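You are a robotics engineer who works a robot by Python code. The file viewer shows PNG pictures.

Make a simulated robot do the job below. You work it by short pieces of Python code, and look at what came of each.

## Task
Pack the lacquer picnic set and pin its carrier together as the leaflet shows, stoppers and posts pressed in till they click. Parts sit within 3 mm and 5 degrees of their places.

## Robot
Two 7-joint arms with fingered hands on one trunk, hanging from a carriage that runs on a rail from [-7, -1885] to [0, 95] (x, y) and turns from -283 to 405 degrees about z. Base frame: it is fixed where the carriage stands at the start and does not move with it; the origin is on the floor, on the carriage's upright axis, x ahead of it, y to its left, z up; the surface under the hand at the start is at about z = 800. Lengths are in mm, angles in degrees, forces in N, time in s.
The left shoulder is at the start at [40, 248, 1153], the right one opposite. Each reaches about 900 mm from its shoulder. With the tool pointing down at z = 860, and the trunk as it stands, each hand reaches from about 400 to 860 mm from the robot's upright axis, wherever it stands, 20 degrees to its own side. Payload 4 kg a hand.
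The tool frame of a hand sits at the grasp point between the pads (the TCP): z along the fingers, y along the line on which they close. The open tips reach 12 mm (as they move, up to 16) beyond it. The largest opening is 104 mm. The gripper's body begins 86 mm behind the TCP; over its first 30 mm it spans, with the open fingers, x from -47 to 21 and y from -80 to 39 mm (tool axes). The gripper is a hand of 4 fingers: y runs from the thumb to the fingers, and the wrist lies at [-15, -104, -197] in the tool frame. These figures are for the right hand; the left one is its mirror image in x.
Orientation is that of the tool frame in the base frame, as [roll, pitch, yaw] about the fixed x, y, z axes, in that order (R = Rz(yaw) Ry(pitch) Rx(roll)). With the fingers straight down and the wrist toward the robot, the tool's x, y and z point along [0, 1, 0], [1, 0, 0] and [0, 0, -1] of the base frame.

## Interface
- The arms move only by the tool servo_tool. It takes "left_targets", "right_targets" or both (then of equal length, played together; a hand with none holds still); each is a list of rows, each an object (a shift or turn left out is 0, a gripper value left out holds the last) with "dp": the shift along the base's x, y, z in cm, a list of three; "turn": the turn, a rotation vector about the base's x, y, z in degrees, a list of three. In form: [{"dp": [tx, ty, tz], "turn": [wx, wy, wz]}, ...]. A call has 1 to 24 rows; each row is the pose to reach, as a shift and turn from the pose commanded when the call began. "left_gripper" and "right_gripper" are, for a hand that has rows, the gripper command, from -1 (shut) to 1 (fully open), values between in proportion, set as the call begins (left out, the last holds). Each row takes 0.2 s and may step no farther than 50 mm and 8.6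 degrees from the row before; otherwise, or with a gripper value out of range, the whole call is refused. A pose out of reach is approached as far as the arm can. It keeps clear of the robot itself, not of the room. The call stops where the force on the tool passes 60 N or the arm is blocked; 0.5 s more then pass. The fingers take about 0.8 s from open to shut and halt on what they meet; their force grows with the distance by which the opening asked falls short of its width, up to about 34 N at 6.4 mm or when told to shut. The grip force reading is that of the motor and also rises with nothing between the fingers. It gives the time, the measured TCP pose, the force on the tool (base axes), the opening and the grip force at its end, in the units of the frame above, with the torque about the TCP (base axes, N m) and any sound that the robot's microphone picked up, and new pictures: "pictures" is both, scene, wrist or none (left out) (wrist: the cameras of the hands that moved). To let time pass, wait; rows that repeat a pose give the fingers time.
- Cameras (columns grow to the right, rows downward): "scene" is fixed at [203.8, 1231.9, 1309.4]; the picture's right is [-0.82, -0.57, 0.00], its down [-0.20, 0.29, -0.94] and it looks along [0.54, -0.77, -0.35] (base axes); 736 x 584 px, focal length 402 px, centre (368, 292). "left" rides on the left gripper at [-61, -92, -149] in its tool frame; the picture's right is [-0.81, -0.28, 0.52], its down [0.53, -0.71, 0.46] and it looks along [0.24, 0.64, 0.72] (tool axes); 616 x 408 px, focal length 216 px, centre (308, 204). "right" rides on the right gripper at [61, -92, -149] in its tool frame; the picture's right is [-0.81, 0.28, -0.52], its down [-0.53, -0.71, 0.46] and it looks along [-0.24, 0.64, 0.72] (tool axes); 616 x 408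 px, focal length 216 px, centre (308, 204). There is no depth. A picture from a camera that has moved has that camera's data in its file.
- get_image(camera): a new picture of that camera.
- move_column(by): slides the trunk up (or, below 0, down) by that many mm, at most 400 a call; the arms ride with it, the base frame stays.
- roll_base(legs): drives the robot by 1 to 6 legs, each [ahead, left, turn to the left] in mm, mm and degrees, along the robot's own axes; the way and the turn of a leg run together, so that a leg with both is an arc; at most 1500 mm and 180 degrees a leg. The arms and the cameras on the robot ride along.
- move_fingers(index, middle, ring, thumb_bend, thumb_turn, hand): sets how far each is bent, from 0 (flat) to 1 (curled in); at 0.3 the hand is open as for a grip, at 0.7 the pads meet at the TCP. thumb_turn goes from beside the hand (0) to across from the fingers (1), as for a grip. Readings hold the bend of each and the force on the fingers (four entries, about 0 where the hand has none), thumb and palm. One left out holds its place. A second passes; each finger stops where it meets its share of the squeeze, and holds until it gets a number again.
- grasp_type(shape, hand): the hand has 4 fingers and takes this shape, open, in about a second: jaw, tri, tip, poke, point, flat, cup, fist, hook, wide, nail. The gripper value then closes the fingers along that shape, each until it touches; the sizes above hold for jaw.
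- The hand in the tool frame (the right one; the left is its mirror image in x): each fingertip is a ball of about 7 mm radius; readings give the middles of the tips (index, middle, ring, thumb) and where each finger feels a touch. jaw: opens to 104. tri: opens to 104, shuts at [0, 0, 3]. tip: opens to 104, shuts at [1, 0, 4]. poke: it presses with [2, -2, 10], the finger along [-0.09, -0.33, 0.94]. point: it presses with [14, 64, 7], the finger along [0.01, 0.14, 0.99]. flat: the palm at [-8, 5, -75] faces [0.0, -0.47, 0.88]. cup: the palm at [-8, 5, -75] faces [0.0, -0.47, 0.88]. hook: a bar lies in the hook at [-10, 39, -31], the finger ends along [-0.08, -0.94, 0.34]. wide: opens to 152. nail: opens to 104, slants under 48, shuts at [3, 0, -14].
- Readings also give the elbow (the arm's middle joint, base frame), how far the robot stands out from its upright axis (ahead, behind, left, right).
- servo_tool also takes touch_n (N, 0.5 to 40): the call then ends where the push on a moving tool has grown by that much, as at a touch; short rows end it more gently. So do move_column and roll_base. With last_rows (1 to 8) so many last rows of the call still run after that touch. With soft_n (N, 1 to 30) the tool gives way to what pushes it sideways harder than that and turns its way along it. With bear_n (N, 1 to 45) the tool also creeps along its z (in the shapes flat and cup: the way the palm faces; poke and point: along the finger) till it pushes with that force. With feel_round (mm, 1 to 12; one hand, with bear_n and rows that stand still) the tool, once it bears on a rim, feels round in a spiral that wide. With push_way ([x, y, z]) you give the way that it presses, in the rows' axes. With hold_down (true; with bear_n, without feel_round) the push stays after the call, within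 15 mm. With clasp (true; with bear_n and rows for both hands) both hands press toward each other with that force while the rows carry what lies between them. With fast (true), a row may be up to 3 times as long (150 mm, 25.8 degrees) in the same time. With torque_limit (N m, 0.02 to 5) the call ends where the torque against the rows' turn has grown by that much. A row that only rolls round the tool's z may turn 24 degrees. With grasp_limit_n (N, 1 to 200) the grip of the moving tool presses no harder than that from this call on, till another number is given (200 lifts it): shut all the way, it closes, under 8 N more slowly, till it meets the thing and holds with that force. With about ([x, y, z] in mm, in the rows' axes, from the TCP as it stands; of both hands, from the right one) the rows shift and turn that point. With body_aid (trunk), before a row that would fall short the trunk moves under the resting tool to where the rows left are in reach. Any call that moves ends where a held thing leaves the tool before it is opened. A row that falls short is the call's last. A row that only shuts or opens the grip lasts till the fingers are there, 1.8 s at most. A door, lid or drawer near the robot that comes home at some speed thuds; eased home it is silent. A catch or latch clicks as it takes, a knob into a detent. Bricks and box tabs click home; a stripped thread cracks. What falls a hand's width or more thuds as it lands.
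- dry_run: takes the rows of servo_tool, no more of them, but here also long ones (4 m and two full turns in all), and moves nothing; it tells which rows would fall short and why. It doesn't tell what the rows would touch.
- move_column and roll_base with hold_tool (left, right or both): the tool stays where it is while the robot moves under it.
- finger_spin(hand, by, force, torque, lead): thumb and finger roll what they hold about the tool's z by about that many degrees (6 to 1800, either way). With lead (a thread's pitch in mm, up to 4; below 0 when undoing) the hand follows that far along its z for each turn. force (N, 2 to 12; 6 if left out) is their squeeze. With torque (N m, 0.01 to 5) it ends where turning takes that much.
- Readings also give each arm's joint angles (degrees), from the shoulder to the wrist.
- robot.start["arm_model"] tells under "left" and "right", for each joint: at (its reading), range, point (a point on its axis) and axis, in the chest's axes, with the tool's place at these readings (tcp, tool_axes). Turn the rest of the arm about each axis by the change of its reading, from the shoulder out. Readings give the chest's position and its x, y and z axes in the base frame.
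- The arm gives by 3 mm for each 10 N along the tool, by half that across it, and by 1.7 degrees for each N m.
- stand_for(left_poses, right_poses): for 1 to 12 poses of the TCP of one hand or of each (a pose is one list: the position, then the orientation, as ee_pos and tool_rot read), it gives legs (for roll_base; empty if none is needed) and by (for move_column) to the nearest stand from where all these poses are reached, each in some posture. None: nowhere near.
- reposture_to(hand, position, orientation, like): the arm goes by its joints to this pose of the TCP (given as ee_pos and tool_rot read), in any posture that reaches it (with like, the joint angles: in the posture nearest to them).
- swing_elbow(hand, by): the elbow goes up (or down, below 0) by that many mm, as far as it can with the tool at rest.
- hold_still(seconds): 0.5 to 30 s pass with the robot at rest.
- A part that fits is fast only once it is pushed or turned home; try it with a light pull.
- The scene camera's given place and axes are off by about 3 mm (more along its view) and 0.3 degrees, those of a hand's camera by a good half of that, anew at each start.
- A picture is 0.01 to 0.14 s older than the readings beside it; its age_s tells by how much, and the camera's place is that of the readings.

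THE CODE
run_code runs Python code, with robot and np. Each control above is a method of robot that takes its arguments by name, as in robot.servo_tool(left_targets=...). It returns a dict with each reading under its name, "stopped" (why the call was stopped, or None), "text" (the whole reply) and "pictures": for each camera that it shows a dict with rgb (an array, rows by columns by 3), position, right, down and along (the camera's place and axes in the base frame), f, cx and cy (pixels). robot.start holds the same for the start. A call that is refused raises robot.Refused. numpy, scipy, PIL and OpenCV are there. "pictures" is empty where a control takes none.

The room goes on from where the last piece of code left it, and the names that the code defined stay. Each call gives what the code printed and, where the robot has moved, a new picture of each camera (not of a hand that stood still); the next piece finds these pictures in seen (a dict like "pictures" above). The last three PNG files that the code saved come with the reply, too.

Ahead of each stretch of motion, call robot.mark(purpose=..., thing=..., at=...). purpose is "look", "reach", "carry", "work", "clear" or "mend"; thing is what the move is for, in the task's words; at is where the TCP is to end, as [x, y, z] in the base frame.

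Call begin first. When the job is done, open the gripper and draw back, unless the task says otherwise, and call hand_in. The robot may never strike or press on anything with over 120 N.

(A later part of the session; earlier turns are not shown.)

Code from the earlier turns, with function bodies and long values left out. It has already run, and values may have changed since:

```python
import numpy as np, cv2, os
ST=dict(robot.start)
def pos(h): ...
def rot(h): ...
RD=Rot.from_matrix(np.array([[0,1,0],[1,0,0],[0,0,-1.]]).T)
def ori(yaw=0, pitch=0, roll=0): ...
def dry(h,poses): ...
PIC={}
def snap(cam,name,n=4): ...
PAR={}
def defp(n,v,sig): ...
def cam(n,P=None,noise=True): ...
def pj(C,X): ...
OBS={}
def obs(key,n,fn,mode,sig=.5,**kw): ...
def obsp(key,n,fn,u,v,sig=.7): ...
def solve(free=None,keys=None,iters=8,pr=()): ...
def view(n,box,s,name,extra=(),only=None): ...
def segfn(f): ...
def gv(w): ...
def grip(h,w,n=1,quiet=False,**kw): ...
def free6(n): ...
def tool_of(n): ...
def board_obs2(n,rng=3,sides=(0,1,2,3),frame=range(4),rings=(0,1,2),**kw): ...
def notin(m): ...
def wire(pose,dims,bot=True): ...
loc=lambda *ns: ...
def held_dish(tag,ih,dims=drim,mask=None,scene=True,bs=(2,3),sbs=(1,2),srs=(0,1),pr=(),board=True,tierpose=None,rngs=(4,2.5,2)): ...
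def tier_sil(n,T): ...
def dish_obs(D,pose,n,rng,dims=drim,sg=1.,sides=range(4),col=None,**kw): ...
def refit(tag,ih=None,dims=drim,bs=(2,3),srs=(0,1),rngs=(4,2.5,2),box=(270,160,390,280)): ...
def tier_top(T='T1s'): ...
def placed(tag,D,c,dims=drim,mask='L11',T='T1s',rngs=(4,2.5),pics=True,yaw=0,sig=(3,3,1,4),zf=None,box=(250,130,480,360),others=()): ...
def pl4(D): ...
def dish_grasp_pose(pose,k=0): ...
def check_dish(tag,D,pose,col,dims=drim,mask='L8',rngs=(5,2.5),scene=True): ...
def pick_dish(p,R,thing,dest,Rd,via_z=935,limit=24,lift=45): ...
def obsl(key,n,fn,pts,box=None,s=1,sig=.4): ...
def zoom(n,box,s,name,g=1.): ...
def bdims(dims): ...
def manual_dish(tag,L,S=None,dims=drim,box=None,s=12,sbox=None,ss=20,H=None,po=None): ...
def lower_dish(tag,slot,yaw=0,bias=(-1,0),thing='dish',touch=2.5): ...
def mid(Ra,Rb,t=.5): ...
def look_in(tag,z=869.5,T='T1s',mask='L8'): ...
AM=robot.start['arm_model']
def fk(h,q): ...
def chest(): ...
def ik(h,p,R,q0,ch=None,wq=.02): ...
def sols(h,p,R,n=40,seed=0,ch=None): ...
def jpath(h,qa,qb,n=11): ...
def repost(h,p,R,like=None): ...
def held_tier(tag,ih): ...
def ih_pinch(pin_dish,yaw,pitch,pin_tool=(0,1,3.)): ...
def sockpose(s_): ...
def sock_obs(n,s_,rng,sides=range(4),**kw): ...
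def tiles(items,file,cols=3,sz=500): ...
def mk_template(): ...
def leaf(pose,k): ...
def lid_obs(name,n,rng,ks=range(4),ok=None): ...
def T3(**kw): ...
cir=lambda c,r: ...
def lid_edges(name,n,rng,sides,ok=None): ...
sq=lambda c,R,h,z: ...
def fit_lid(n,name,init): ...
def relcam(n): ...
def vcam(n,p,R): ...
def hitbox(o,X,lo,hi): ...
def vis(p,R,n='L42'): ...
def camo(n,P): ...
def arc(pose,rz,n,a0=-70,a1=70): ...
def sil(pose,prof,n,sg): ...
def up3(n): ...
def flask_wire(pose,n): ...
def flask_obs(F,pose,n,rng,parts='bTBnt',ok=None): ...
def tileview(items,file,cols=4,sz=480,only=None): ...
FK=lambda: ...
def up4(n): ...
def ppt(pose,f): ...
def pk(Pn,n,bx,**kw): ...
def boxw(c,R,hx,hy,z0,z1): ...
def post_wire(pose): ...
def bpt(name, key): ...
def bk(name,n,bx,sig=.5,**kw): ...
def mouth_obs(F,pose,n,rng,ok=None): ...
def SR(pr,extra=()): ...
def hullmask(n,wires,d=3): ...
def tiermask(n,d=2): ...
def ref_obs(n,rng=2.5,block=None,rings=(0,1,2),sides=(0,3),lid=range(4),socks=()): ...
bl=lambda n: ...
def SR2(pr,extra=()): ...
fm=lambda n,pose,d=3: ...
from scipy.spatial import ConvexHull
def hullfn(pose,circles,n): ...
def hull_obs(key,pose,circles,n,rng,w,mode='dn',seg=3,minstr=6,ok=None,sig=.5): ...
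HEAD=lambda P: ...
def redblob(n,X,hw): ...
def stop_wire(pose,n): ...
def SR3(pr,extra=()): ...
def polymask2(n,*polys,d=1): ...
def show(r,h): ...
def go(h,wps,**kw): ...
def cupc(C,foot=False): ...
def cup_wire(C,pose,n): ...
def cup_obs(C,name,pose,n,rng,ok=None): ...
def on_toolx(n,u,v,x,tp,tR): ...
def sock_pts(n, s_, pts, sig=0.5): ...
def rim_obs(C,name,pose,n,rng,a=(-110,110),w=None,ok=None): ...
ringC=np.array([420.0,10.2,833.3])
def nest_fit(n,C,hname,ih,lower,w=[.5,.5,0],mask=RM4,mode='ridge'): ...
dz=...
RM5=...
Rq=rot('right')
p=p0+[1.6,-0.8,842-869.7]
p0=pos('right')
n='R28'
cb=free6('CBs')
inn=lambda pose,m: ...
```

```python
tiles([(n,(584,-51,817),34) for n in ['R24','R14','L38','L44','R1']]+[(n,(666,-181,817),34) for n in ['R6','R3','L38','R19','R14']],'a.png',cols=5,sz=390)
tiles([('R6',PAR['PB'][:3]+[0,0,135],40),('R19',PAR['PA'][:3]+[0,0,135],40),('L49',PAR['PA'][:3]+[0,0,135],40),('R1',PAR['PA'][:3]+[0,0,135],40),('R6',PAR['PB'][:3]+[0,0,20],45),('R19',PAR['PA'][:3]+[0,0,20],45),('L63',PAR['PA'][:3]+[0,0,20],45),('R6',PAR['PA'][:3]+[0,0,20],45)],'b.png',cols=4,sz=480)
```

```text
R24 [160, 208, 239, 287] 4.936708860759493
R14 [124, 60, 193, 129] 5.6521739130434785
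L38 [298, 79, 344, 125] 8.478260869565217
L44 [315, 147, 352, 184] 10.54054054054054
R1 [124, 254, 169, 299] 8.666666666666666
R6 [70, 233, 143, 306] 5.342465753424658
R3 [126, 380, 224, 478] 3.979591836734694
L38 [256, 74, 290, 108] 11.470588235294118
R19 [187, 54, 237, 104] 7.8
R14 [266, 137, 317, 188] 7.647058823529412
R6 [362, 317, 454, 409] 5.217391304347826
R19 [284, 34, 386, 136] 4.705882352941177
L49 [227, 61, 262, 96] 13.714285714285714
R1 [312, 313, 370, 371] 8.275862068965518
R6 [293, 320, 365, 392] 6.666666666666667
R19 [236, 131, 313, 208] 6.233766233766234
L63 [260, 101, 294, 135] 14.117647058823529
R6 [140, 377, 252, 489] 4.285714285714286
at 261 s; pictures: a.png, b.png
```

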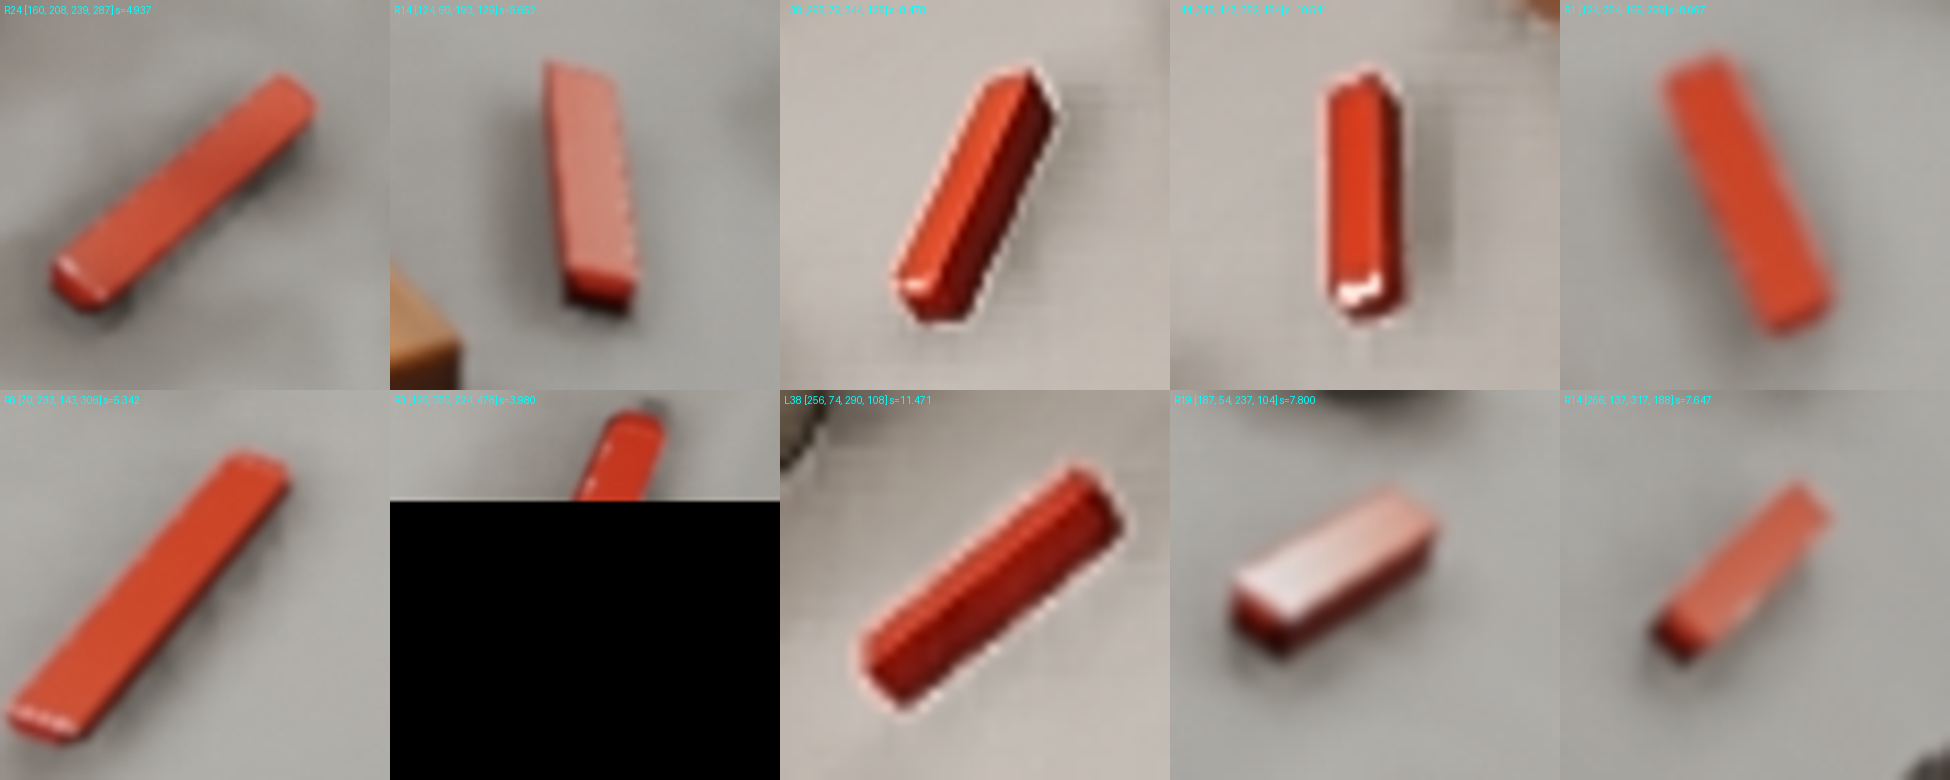

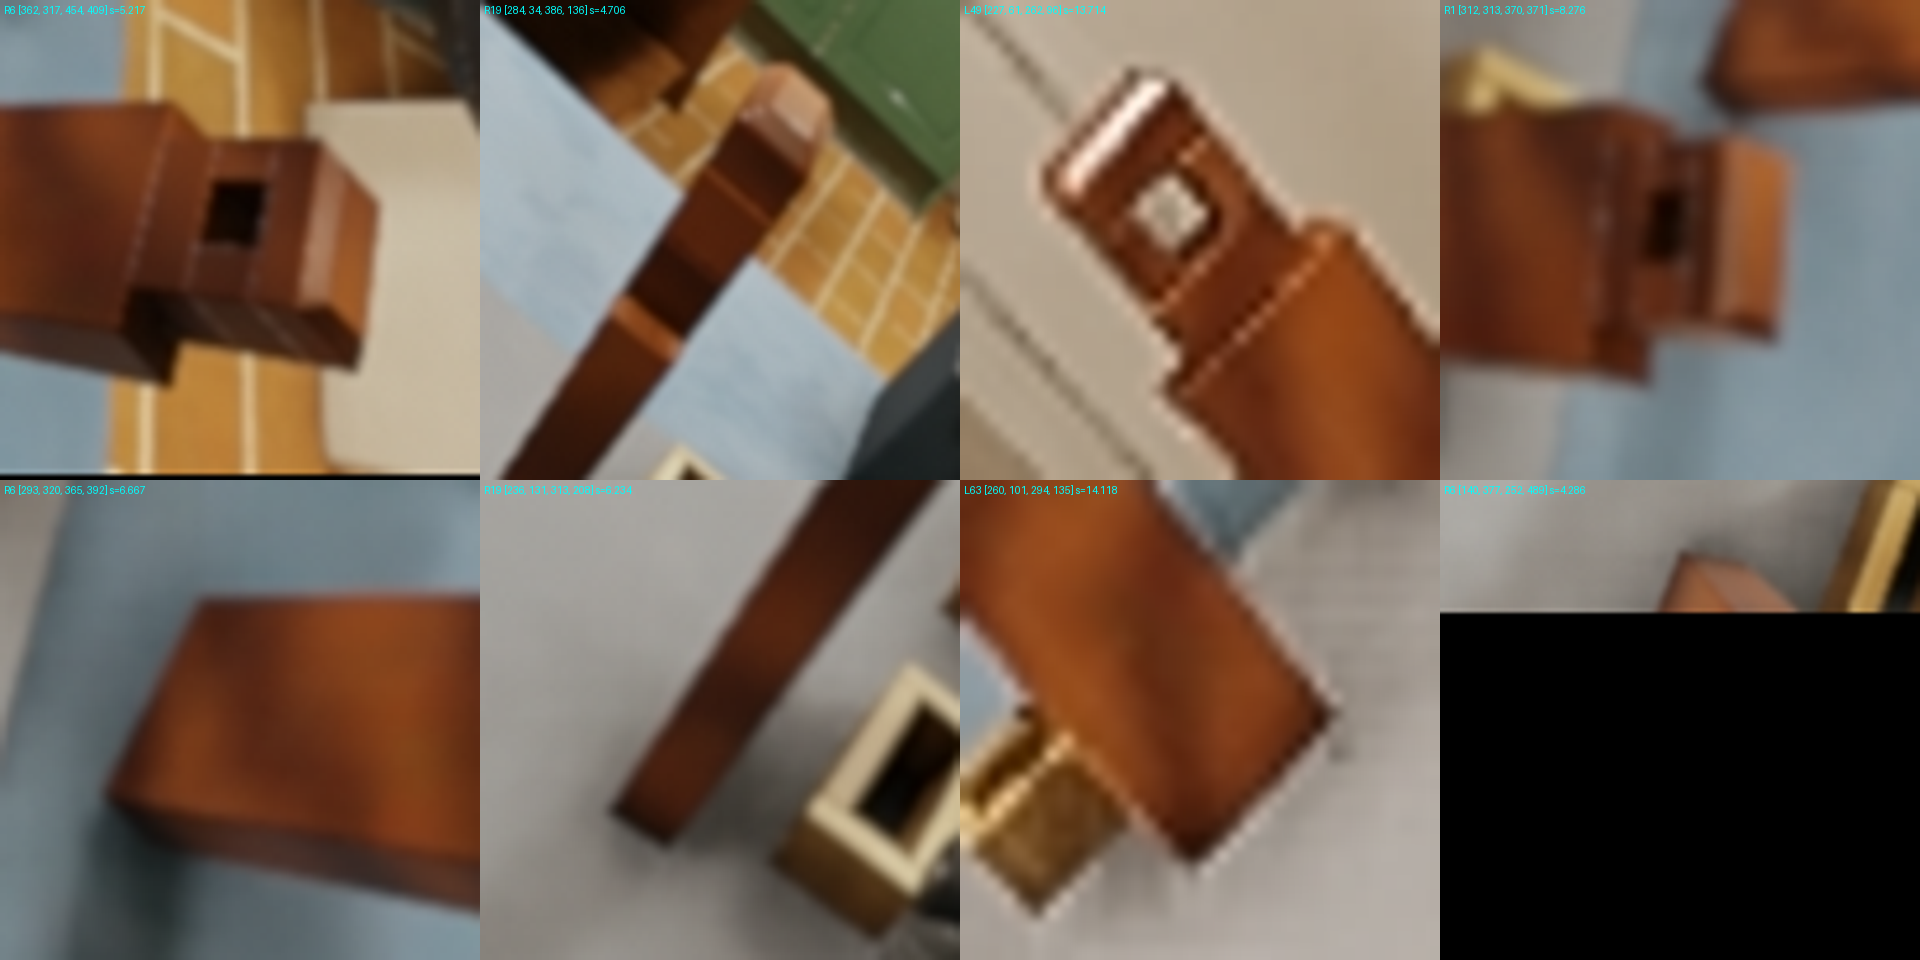

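```python
defp('post',[19.3,6.5,124,12.8,6.5,157,141.5],[1,1,10,2,1,10,10]); defp('phole',[4.8,5,3],[2,2,2]) # half w, half h, chamfer
def ppt(pose,f): return lambda P:pose(P)[0]+pose(P)[1]@np.array(f(P['post'],P['phole']),float)
PT={'bf':lambda q,h:(q[0],q[1],0),'bn':lambda q,h:(-q[0],q[1],0),'bnb':lambda q,h:(-q[0],-q[1],0),'sf':lambda q,h:(q[0],q[1],q[2]),'sn':lambda q,h:(-q[0],q[1],q[2]),'snb':lambda q,h:(-q[0],-q[1],q[2]),
 'hm':lambda q,h:(0,0,q[6]),'h':lambda q,h:(0,q[1],q[6]),'cf':lambda q,h:(q[3],q[1],q[5]-h[2]),'cn':lambda q,h:(-q[3],q[1],q[5]-h[2]),'cnb':lambda q,h:(-q[3],-q[1],q[5]-h[2]),
 'hbf':lambda q,h:(h[0],q[1],q[6]-h[1]),'htf':lambda q,h:(h[0],q[1],q[6]+h[1]),'hbn':lambda q,h:(-h[0],q[1],q[6]-h[1]),'htn':lambda q,h:(-h[0],q[1],q[6]+h[1]),
 'rn':lambda q,h:(-q[3],q[1],q[2]),'rnb':lambda q,h:(-q[3],-q[1],q[2]),'ln':lambda q,h:(-q[3],q[1],q[6]+h[1]),'lnb':lambda q,h:(-q[3],-q[1],q[6]+h[1]),
 'tn':lambda q,h:(-q[3]+h[2]*.8,q[1]-h[2]*.8,q[5]),'tnb':lambda q,h:(-q[3]+h[2]*.8,-q[1]+h[2]*.8,q[5])}
for k in [k for k in OBS if k[0][:2] in('PA','PB')]: del OBS[k]
def pk(Pn,n,bx,pose=None,sig=.6,**kw):
    a,b,s,ox,oy=bx
    for k,(u,v) in kw.items(): obsp(Pn+k,n,ppt(pose or up4(Pn),PT[k]),a+(u-ox)/s,b+(v-oy)/s,sig)
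pk('PB','R6',(362,317,5.217,0,0),sf=(170,102),sn=(120,318),snb=(172,386),cf=(322,141),cn=(296,306),cnb=(358,372),hbf=(211,181),htf=(268,181),hbn=(199,245),htn=(255,247))
pk('PB','R6',(293,320,6.667,0,480),bf=(200,599),bn=(106,794))
pk('PA','R19',(284,34,4.706,480,0),sn=(612,316),snb=(672,362),rn=(625,295),rnb=(684,342),ln=(703,168),lnb=(769,221),cn=(737,121),cnb=(803,176))
pk('PA','R19',(236,131,6.234,480,480),bn=(610,812),bnb=(667,848))
pk('PA','L49',(227,61,13.714,960,0),sf=(1170,398),sn=(1325,243))
pk('PA','L63',(260,101,14.118,960,480),bf=(1192,866),bn=(1336,712))
pk('PA','R1',(256,268,3.357,960,0),sig=1.,bf=(1087,202),bn=(1071,290),sf=(1222,196),sn=(1212,303),h=(1240,240))
pk('PB','L37',(209,-19,5.393,0,480),sig=1.,bf=(343,936),bn=(398,893))
pk('PB','R1',(323,255,4.138,960,480),sig=1.,bf=(1072,700),bn=(1047,758),h=(1264,702))
def post_sil(name,pose,n,rng,z=(8,112),ok=None,minstr=5):
    c,R=pose(PAR); C=cam(n); q=PAR['post']; cs=[(1,1),(-1,1),(-1,-1),(1,-1)]
    d=R.T@(C[0]-c); ang=[np.cross(-d[:2],np.array([a*q[0],b*q[1]])-d[:2])/np.dot(-d[:2],np.array([a*q[0],b*q[1]])-d[:2]) for a,b in cs]
    for j,i in enumerate((np.argmin(ang),np.argmax(ang))):
        a,b=cs[i]; fn=segfn(lambda P,a=a,b=b:[pose(P)[0]+pose(P)[1]@np.array([a*P['post'][0],b*P['post'][1],zz]) for zz in z])
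        obs(f'{name}sil{j}',n,fn,'edge',rng=rng,seg=10,minstr=minstr,ok=ok,sig=.6)
PK=lambda:[k for k in OBS if k[0][:2] in('PA','PB')]
solve(free=loc('PA','PB','post','phole'),keys=PK(),pr=['PA','PB','post','phole'])
for n in ('R19','L49','L37'): post_sil('PA',up4('PA'),n,2,z=(25,112))
for n in ('R6','L49','L37'): post_sil('PB',up4('PB'),n,2,z=(15,112))
solve(free=loc('PA','PB','post','phole'),keys=PK(),pr=['PA','PB','post','phole'])
def post_wire(pose):
    c,R=pose(PAR); q=PAR['post']; h=PAR['phole']; return boxw(c,R,q[0],q[1],0,q[2])+boxw(c,R,q[3],q[1],q[2],q[5]-h[2])+boxw(c,R,h[0],q[1],q[6]-h[1],q[6]+h[1])
tileview([(n,PAR['PA'][:3]+[0,0,88],95,post_wire(up4('PA'))) for n in ['R19','L49','R1']]+[(n,PAR['PB'][:3]+[0,0,88],95,post_wire(up4('PB'))) for n in ['R6','L49','R19']],'a.png',cols=3,sz=640,only='P')
# pins
defp('pin',[25,4.5,8],[3,1.5,2]); defp('NA',[584,-51,813.3,54],[5,5,.3,10]); defp('NB',[662,-181,813.3,0],[5,5,.3,15])
def hullpts(ptsfn,n):
    def fn(P,t):
        C=cam(n,P); X=ptsfn(P); q=(X-C[0])@C[1].T; xy=q[:,:2]/q[:,2:]; qm=(X.mean(0)-C[0])@C[1].T; c0=qm[:2]/qm[2]
        V=xy[ConvexHull(xy).vertices]; V=np.vstack([V,V[:1]]); s=np.r_[0,np.cumsum(np.linalg.norm(np.diff(V,axis=0),axis=1))]
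        i0=np.argmax((V[:-1]-c0)@fn.dir) if fn.dir is not None else 0
        u=(np.asarray(t)*s[-1]+s[i0])%s[-1]; Q=np.stack([np.interp(u,s,V[:,0]),np.interp(u,s,V[:,1])],1)
        return C[0]+(np.c_[Q,np.ones(len(Q))]*qm[2])@C[1]
    fn.dir=np.array([.83,.56]); return fn
def pinpts(pose):
    def f(P):
        c,R=pose(P); l,w,h=P['pin']; e=1.5
        return c+np.array([(a*(l-e),b*w,z) for a in(1,-1) for b in(1,-1) for z in(0,h)]+[(a*l,b*(w-1.2),z) for a in(1,-1) for b in(1,-1) for z in(1.2,h-1.2)])@R.T
    return f
def pin_obs(name,pose,n,rng,ok=None,minstr=4): obs(name+'h',n,hullpts(pinpts(pose),n),'edge',rng=rng,seg=4,minstr=minstr,ok=ok)
NV={'NA':['R24','R14','L38','L44','R1','L37'],'NB':['R6','L38','R19','R14','L37','R1']}
for rng in (4,3,2,1.5):
    for N,V in NV.items():
        for n in V: pin_obs(N,up4(N),n,rng)
    solve(free=loc('NA','NB','pin'),keys=[k for k in OBS if k[0] in('NAh','NBh')],pr=['NA','NB','pin'] if rng<2 else [])
tileview([(n,PAR[N][:3]+[0,0,4],34,[]) for N,V in NV.items() for n in V[:5]],'b.png',cols=5,sz=390,only='N')
```

```text
PA [ 589.18 -316.81  813.76    4.16] +- [0.44 0.41 0.27 1.53]
PB [ 677.72 -437.27  802.89  -17.64] +- [0.27 0.88 0.74 0.84]
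post [ 19.28   6.26 122.28  12.52   6.5  156.16 139.5 ] +- [0.25 0.13 0.36 0.29 1.   1.99 0.4 ]
phole [5.2  5.52 3.03] +- [0.26 0.27 1.96]
bad [('PBsn', 'R6', 0.96, 1.42), ('PAlnb', 'R19', 0.77, 0.99), ('PAsn', 'L49', 0.37, 0.96), ('PAbf', 'L63', 1.11, 1.14), ('PAbn', 'L63', 1.19, 1.3), ('PAbn', 'R1', -1.82, 1.85), ('PAsn', 'R1', -2.31, 2.31)]
PA [ 588.93 -316.79  813.82    4.7 ] +- [0.26 0.38 0.27 1.24]
PB [ 677.48 -437.21  803.03  -18.39] +- [0.22 0.82 0.71 0.75]
post [ 19.62   6.43 122.41  12.54   6.5  156.13 139.49] +- [0.15 0.1  0.35 0.27 1.   1.99 0.4 ]
phole [5.23 5.48 3.03] +- [0.26 0.27 1.96]
bad [('PBsn', 'R6', 1.02, 1.68), ('PAlnb', 'R19', 1.04, 1.23), ('PAcnb', 'R19', 0.95, 0.96), ('PAsn', 'L49', 0.3, 1.14), ('PAbf', 'L63', 1.15, 1.17), ('PAbn', 'L63', 1.17, 1.22), ('PAbn', 'R1', -1.65, 1.65), ('PAsf', 'R1', -1.65, 1.7), ('PAsn', 'R1', -2.03, 2.05)]
bad [('NAh', 'R24', -0.16, 1.0), ('NAh', 'R14', -0.24, 1.96), ('NAh', 'L44', -0.3, 0.87), ('NBh', 'R6', -0.08, 0.81), ('NBh', 'R19', -1.28, 2.43), ('NBh', 'R1', -1.09, 2.09)]
bad [('NAh', 'R14', 0.92, 1.54), ('NBh', 'R6', -0.72, 1.14)]
bad [('NAh', 'R14', 0.08, 1.03), ('NBh', 'R6', -0.61, 1.01)]
NA [583.14 -49.93 813.73  54.93] +- [0.1  0.13 0.16 0.25]
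NB [ 664.1  -177.93  813.3     4.61] +- [0.16 0.08 0.16 0.29]
pin [24.03  4.45  9.95] +- [0.11 0.06 0.22]
bad []
at 261 s; pictures: a.png, b.png
```

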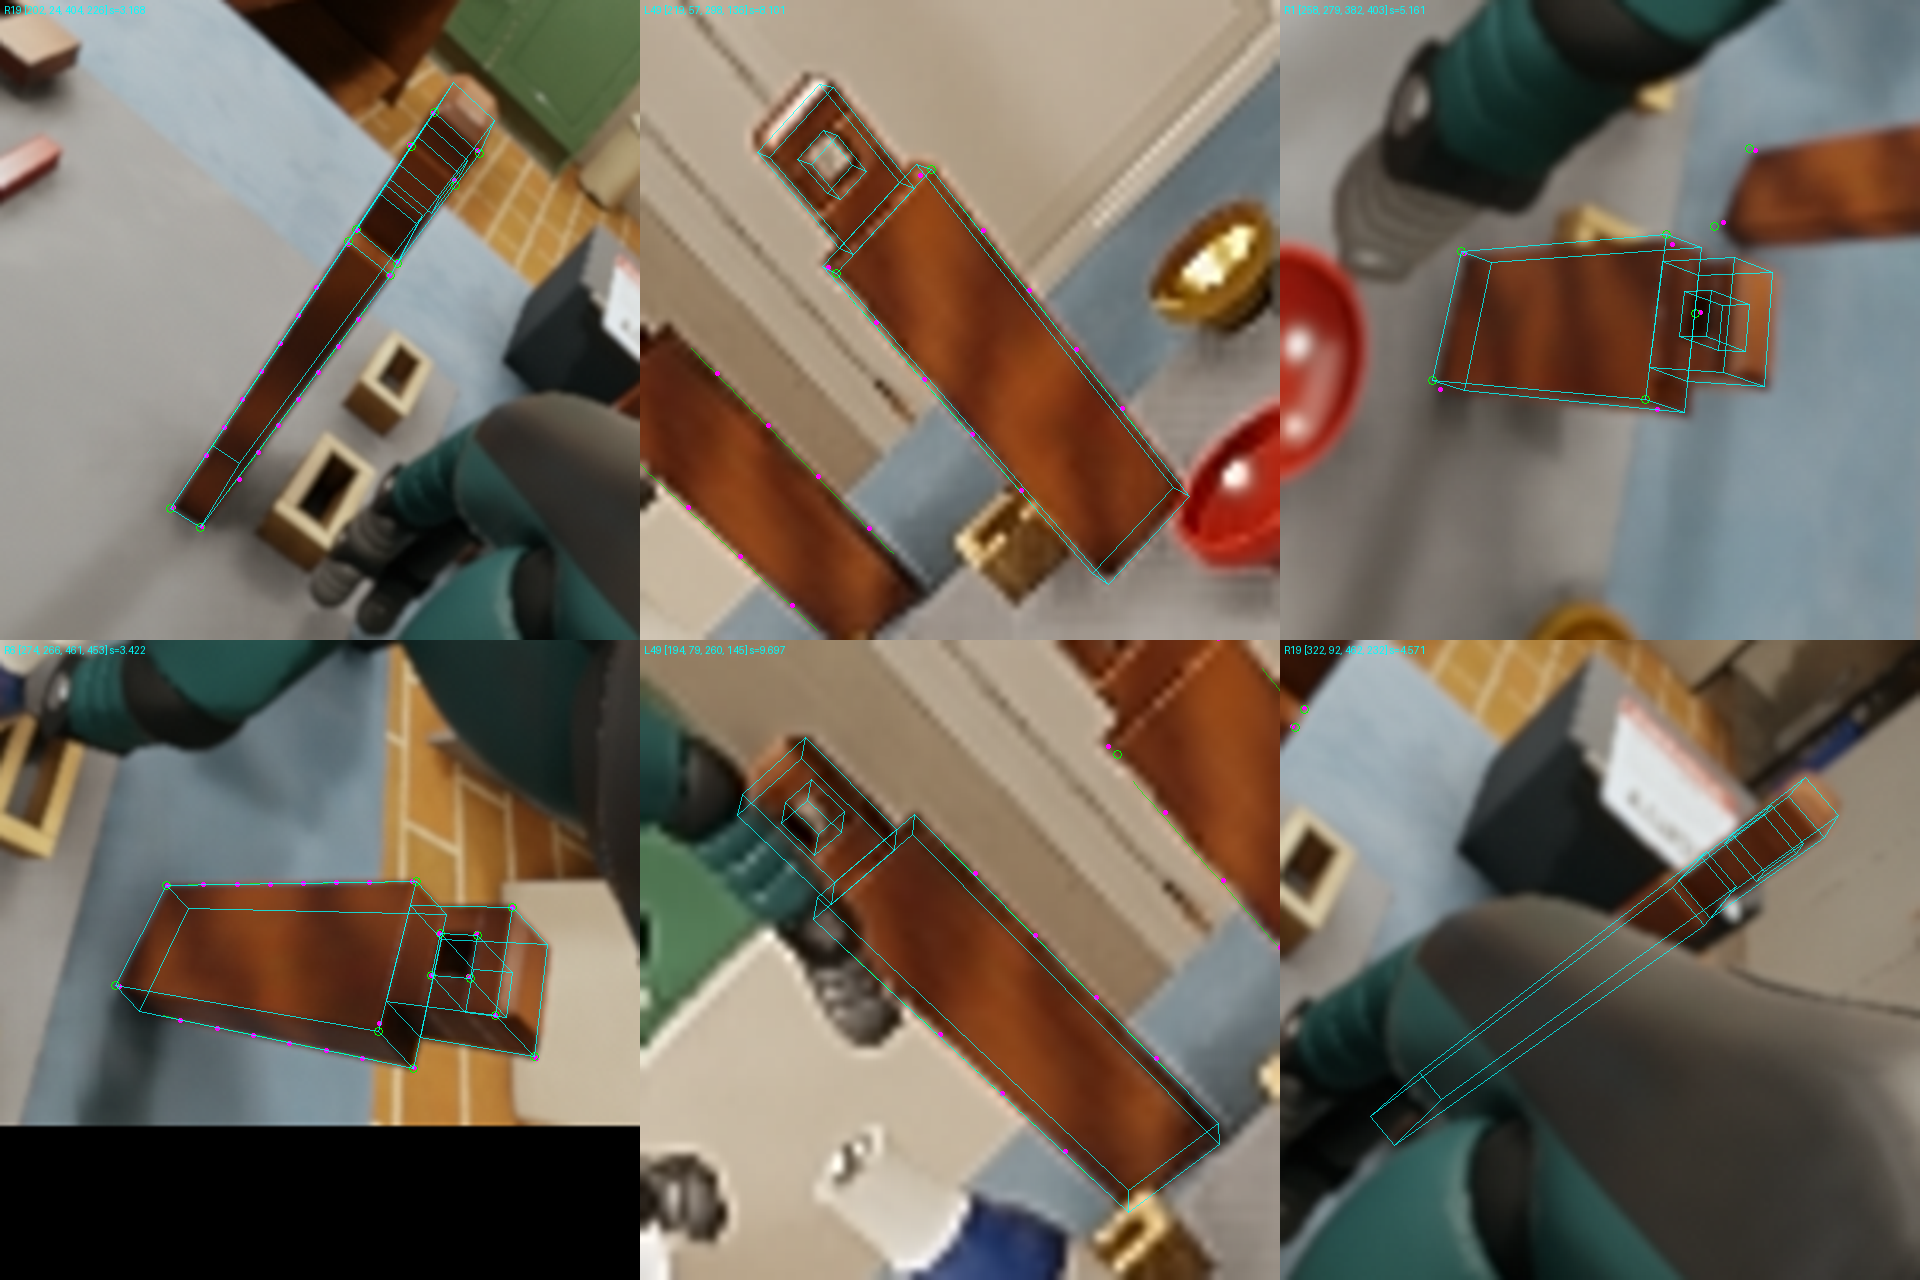

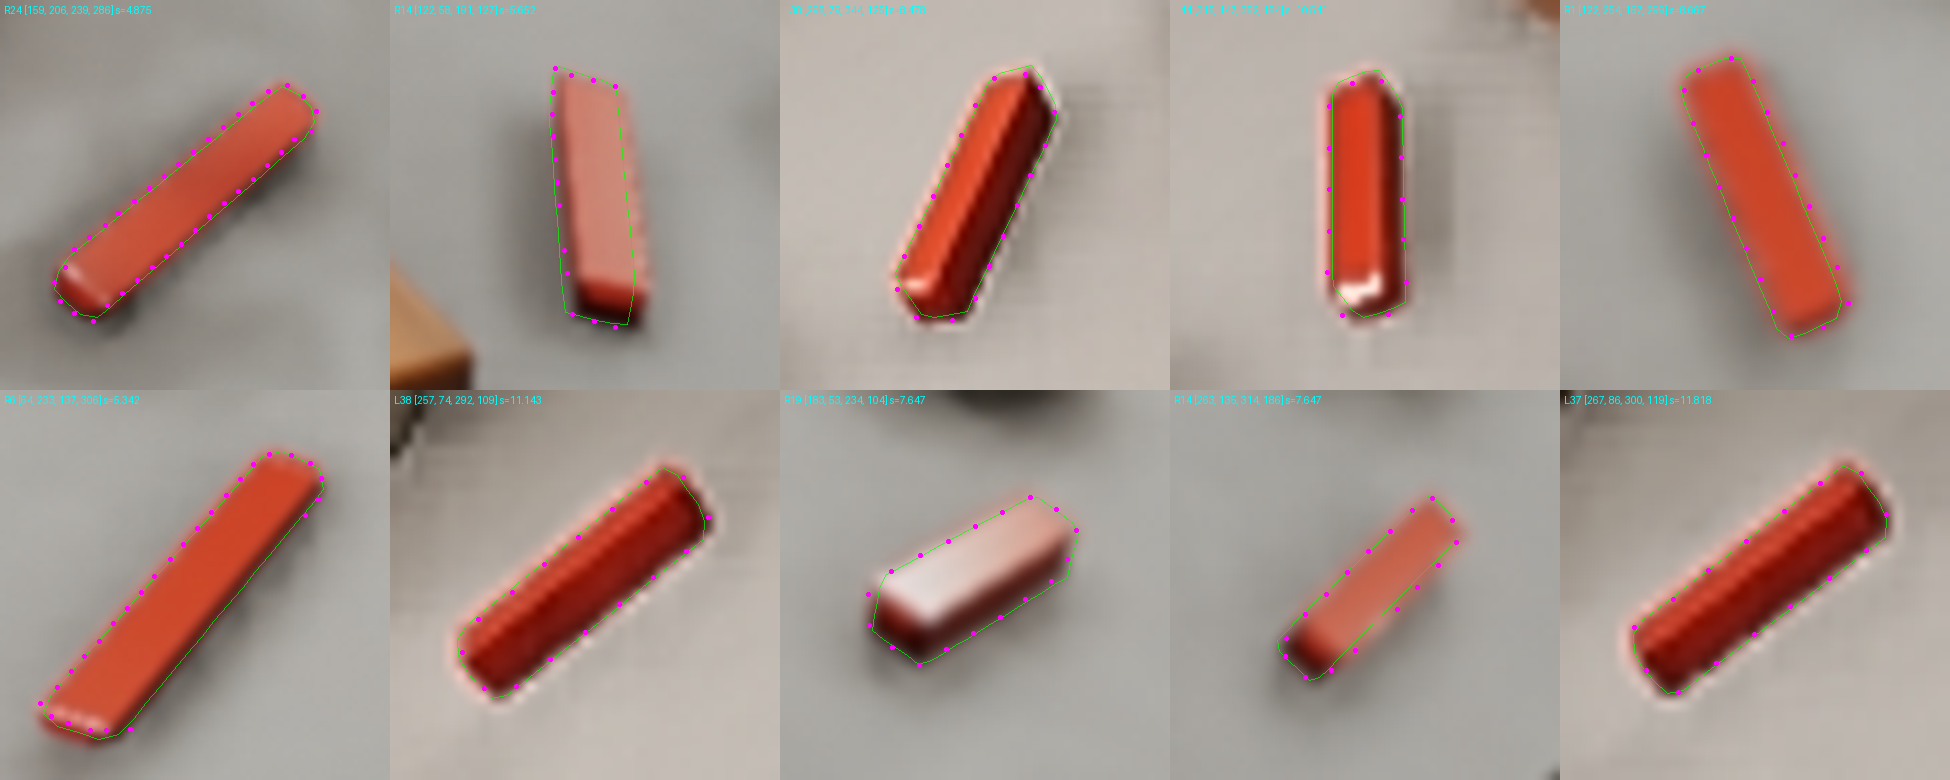

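```python
tp,tR=PIC['R14']['tp'],PIC['R14']['tR']
camR=np.array(PIC['R14']['position']); print(pj(cam('L60'),camR[None]))
ex=lambda X,r=12:[cir(X,r)]
items=[('L63',np.array(PIC['R19']['position']),110,ex(np.array(PIC['R19']['position']))),('L61',np.array(PIC['R15']['position']),110,ex(np.array(PIC['R15']['position'])))]
for m in ('R21','R28'): items.append((m,np.array(PIC['L63']['position']),130,ex(np.array(PIC['L63']['position']))))
for s_,l_ in (('S37','L37'),('S44','L44')): items.append((s_,np.array(PIC[l_]['position']),130,ex(np.array(PIC[l_]['position']))))
tileview(items,'a.png',cols=3,sz=620,only='zz')
print(AM['right']['range'])
```

```text
[[298.9  -1.3]]
[[-66.0, 170.0], [-23.0, 147.0], [-147.0, 147.0], [2.0, 144.0], [-164.0, 164.0], [-115.0, 115.0], [-172.0, 172.0]]
at 261 s; pictures: a.png
```

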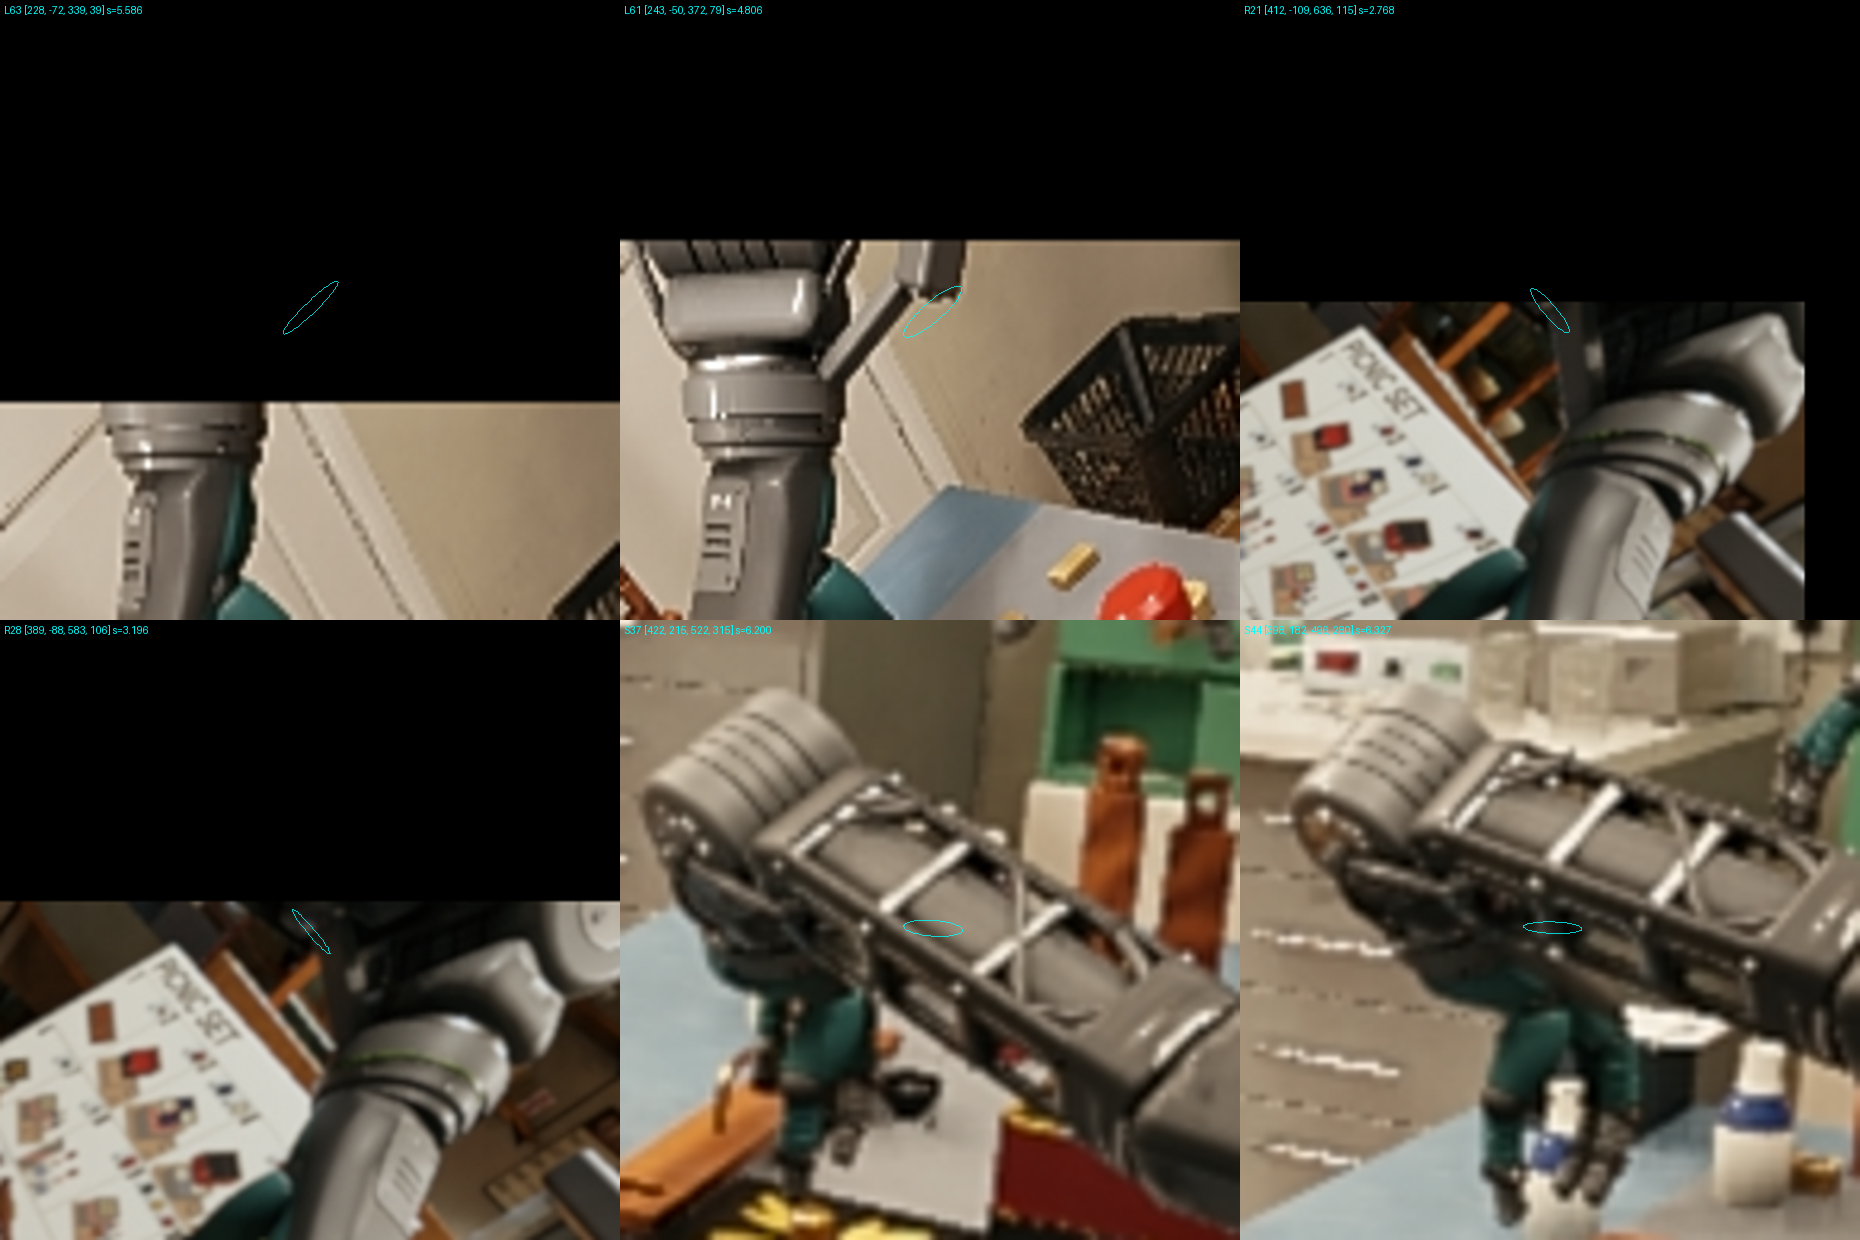

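```python
PAp=PAR['PA'].copy(); PBp=PAR['PB'].copy(); skR=np.array([460.3,-66,833.3]); skL=np.array([460.3,233,833.3])
print(sockpose(-1)(PAR)[0],sockpose(1)(PAR)[0],PAR['sk'])
def seq(h,wps,q=None,stp=40):
    q=np.array(ST[h+'_joint angles']) if q is None else q; out=[]
    for nm,p,R in wps:
        q,e,el=ik(h,np.array(p,float),R,q); print(f'{nm:10s} err {e:5.1f} q',np.round(q),'elbow',np.round(el))
    return q
NAp=PAR['NA'].copy(); NBp=PAR['NB'].copy(); BRp=PAR['BAR'].copy()
W=[('PA hov',PAp[:3]+[0,0,185],ori(94.7)),('PA',PAp[:3]+[0,0,119],ori(94.7)),('skR',skR+[0,0,119],ori(90)),('PB hov',PBp[:3]+[0,0,185],ori(71.6,0,-12)),('PB',PBp[:3]+[0,0,119],ori(71.6,0,-12)),('mid',(590,0,1000),ori(90,0,-12)),('skL',skL+[0,0,119],ori(90,0,-12)),
('bar',(718,34,868),ori(3.4)),('bar up',(460,83.5,1045),ori(0)),('bar set',(460,83.5,1003),ori(0)),('NB',NBp[:3]+[0,0,11],ori(94.6)),('pinR',(460,-105,979),ori(0)),('NA',NAp[:3]+[0,0,11],ori(145)),('mid',(560,150,1020),ori(60)),('pinL',(460,272,979),ori(0))]
seq('right',W)
print(dry('right',[(np.array(p,float),R) for _,p,R in W[:7]]))
```

```text
[460.3 -65.9 833.3] [460.3 233.  833.3] [149.5  20.4   7.4   3.   15. ]
PA hov     err   0.0 q [  67.   41.  -37.   66.   95. -106.  -72.] elbow [ 284. -449. 1070.]
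PA         err   0.0 q [  60.   42.  -38.   67.   94. -101.  -76.] elbow [ 272. -451. 1044.]
skR        err   0.0 q [ 51.  34. -43. 109.  84. -88. -30.] elbow [ 273. -411.  989.]
PB hov     err   0.0 q [ 72.  42. -36.  47.  84. -90. -79.] elbow [ 287. -453. 1093.]
PB         err   0.0 q [ 65.  42. -35.  47.  85. -84. -82.] elbow [ 279. -453. 1065.]
mid        err   0.0 q [ 66.  18. -48.  84.  75. -83. -42.] elbow [ 337. -326. 1041.]
skL        err   0.0 q [ 64.  -7. -62.  84.  56. -76. -18.] elbow [ 332. -184. 1020.]
bar        err   0.0 q [ 67.  -2. -58.  51.  27. -70.  43.] elbow [ 343. -210. 1036.]
bar up     err   0.0 q [  76.    5.  -64.  106.   41. -115.   77.] elbow [ 359. -247. 1085.]
bar set    err   0.0 q [  73.    6.  -68.  107.   38. -112.   79.] elbow [ 354. -257. 1064.]
NB         err   0.1 q [ 64.  15. -37.  37.  76. -90. -86.] elbow [ 336. -313. 1030.]
pinR       err   0.0 q [  45.   27.  -40.  130.   28. -115.   54.] elbow [ 265. -378.  953.]
NA         err   0.1 q [  65.   -4.  -34.   31.   61. -112. -117.] elbow [ 342. -207. 1035.]
mid        err   0.0 q [ 54. -23. -23.  76.  22. -98. -17.] elbow [ 295. -111. 1001.]
pinL       err   0.2 q [ 88. -23. -84.  68.  49. -95.  87.] elbow [ 326.  -93. 1144.]
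every row is in reach
right fingertips at the last pose, as now bent (base frame): [[452.0, 259.0, 946.0], [470.0, 260.0, 950.0], [473.0, 224.0, 1011.0], [461.0, 202.0, 949.0]]
at 261 s; pictures: scene
```

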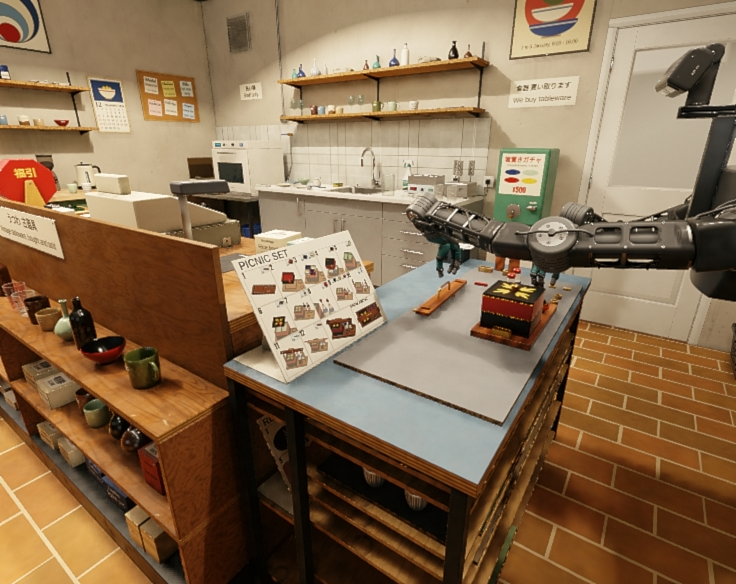

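```python
Ra=ori(90+PAp[3])
wps=[((432,-120,935),ori(68)),(PAp[:3]+[-50,45,195],ori(88)),(PAp[:3]+[0,0,186],Ra),(PAp[:3]+[0,0,176],Ra)]
t=dry('right',wps); print(t)
if t.startswith('every'):
    robot.mark(purpose='reach',thing='first post',at=list(map(float,PAp[:3]+[0,0,119])))
    r=go('right',wps,grip=gv(38),step=32,blend=30)
    n='R29'; snap('right',n);snap('left','L65'); PIC['L65']['mask']=PIC['L44']['mask']; PIC[n]['mask']=PIC['R2']['mask']
    print(r['right_elbow'],r['right_joint angles'],r['right_fingertips'])
    view(n,(200,150,400,350),5,'a.png',extra=post_wire(up4('PA'))); view('L65',(190,10,310,150),7,'b.png',extra=post_wire(up4('PA')))
```

```text
every row is in reach
right fingertips at the last pose, as now bent (base frame): [[578.0, -291.0, 985.0], [596.0, -289.0, 985.0], [615.0, -324.0, 1044.0], [591.0, -348.0, 986.0]]
right pos [ 589.4 -319.6  989.8] rot [ 0.1  0.5 94.4] F [-0.5, 0.4, -0.9] T [0.02, -0.01, 0.03] w 37.7 ff [0.0, 0.1, 0.0, 0.0, 0.1, 0.0] stop None t 264.1
[280.4, -456.8, 1079.6] [68.5, 43.7, -43.6, 66.0, 99.3, -102.8, -72.3] [[8.4, 25.8, 4.4], [-8.7, 26.3, 5.2], [-25.3, -7.9, -55.2], [0.6, -27.3, 3.0]]
at 264 s; pictures: scene, right, a.png, b.png
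```

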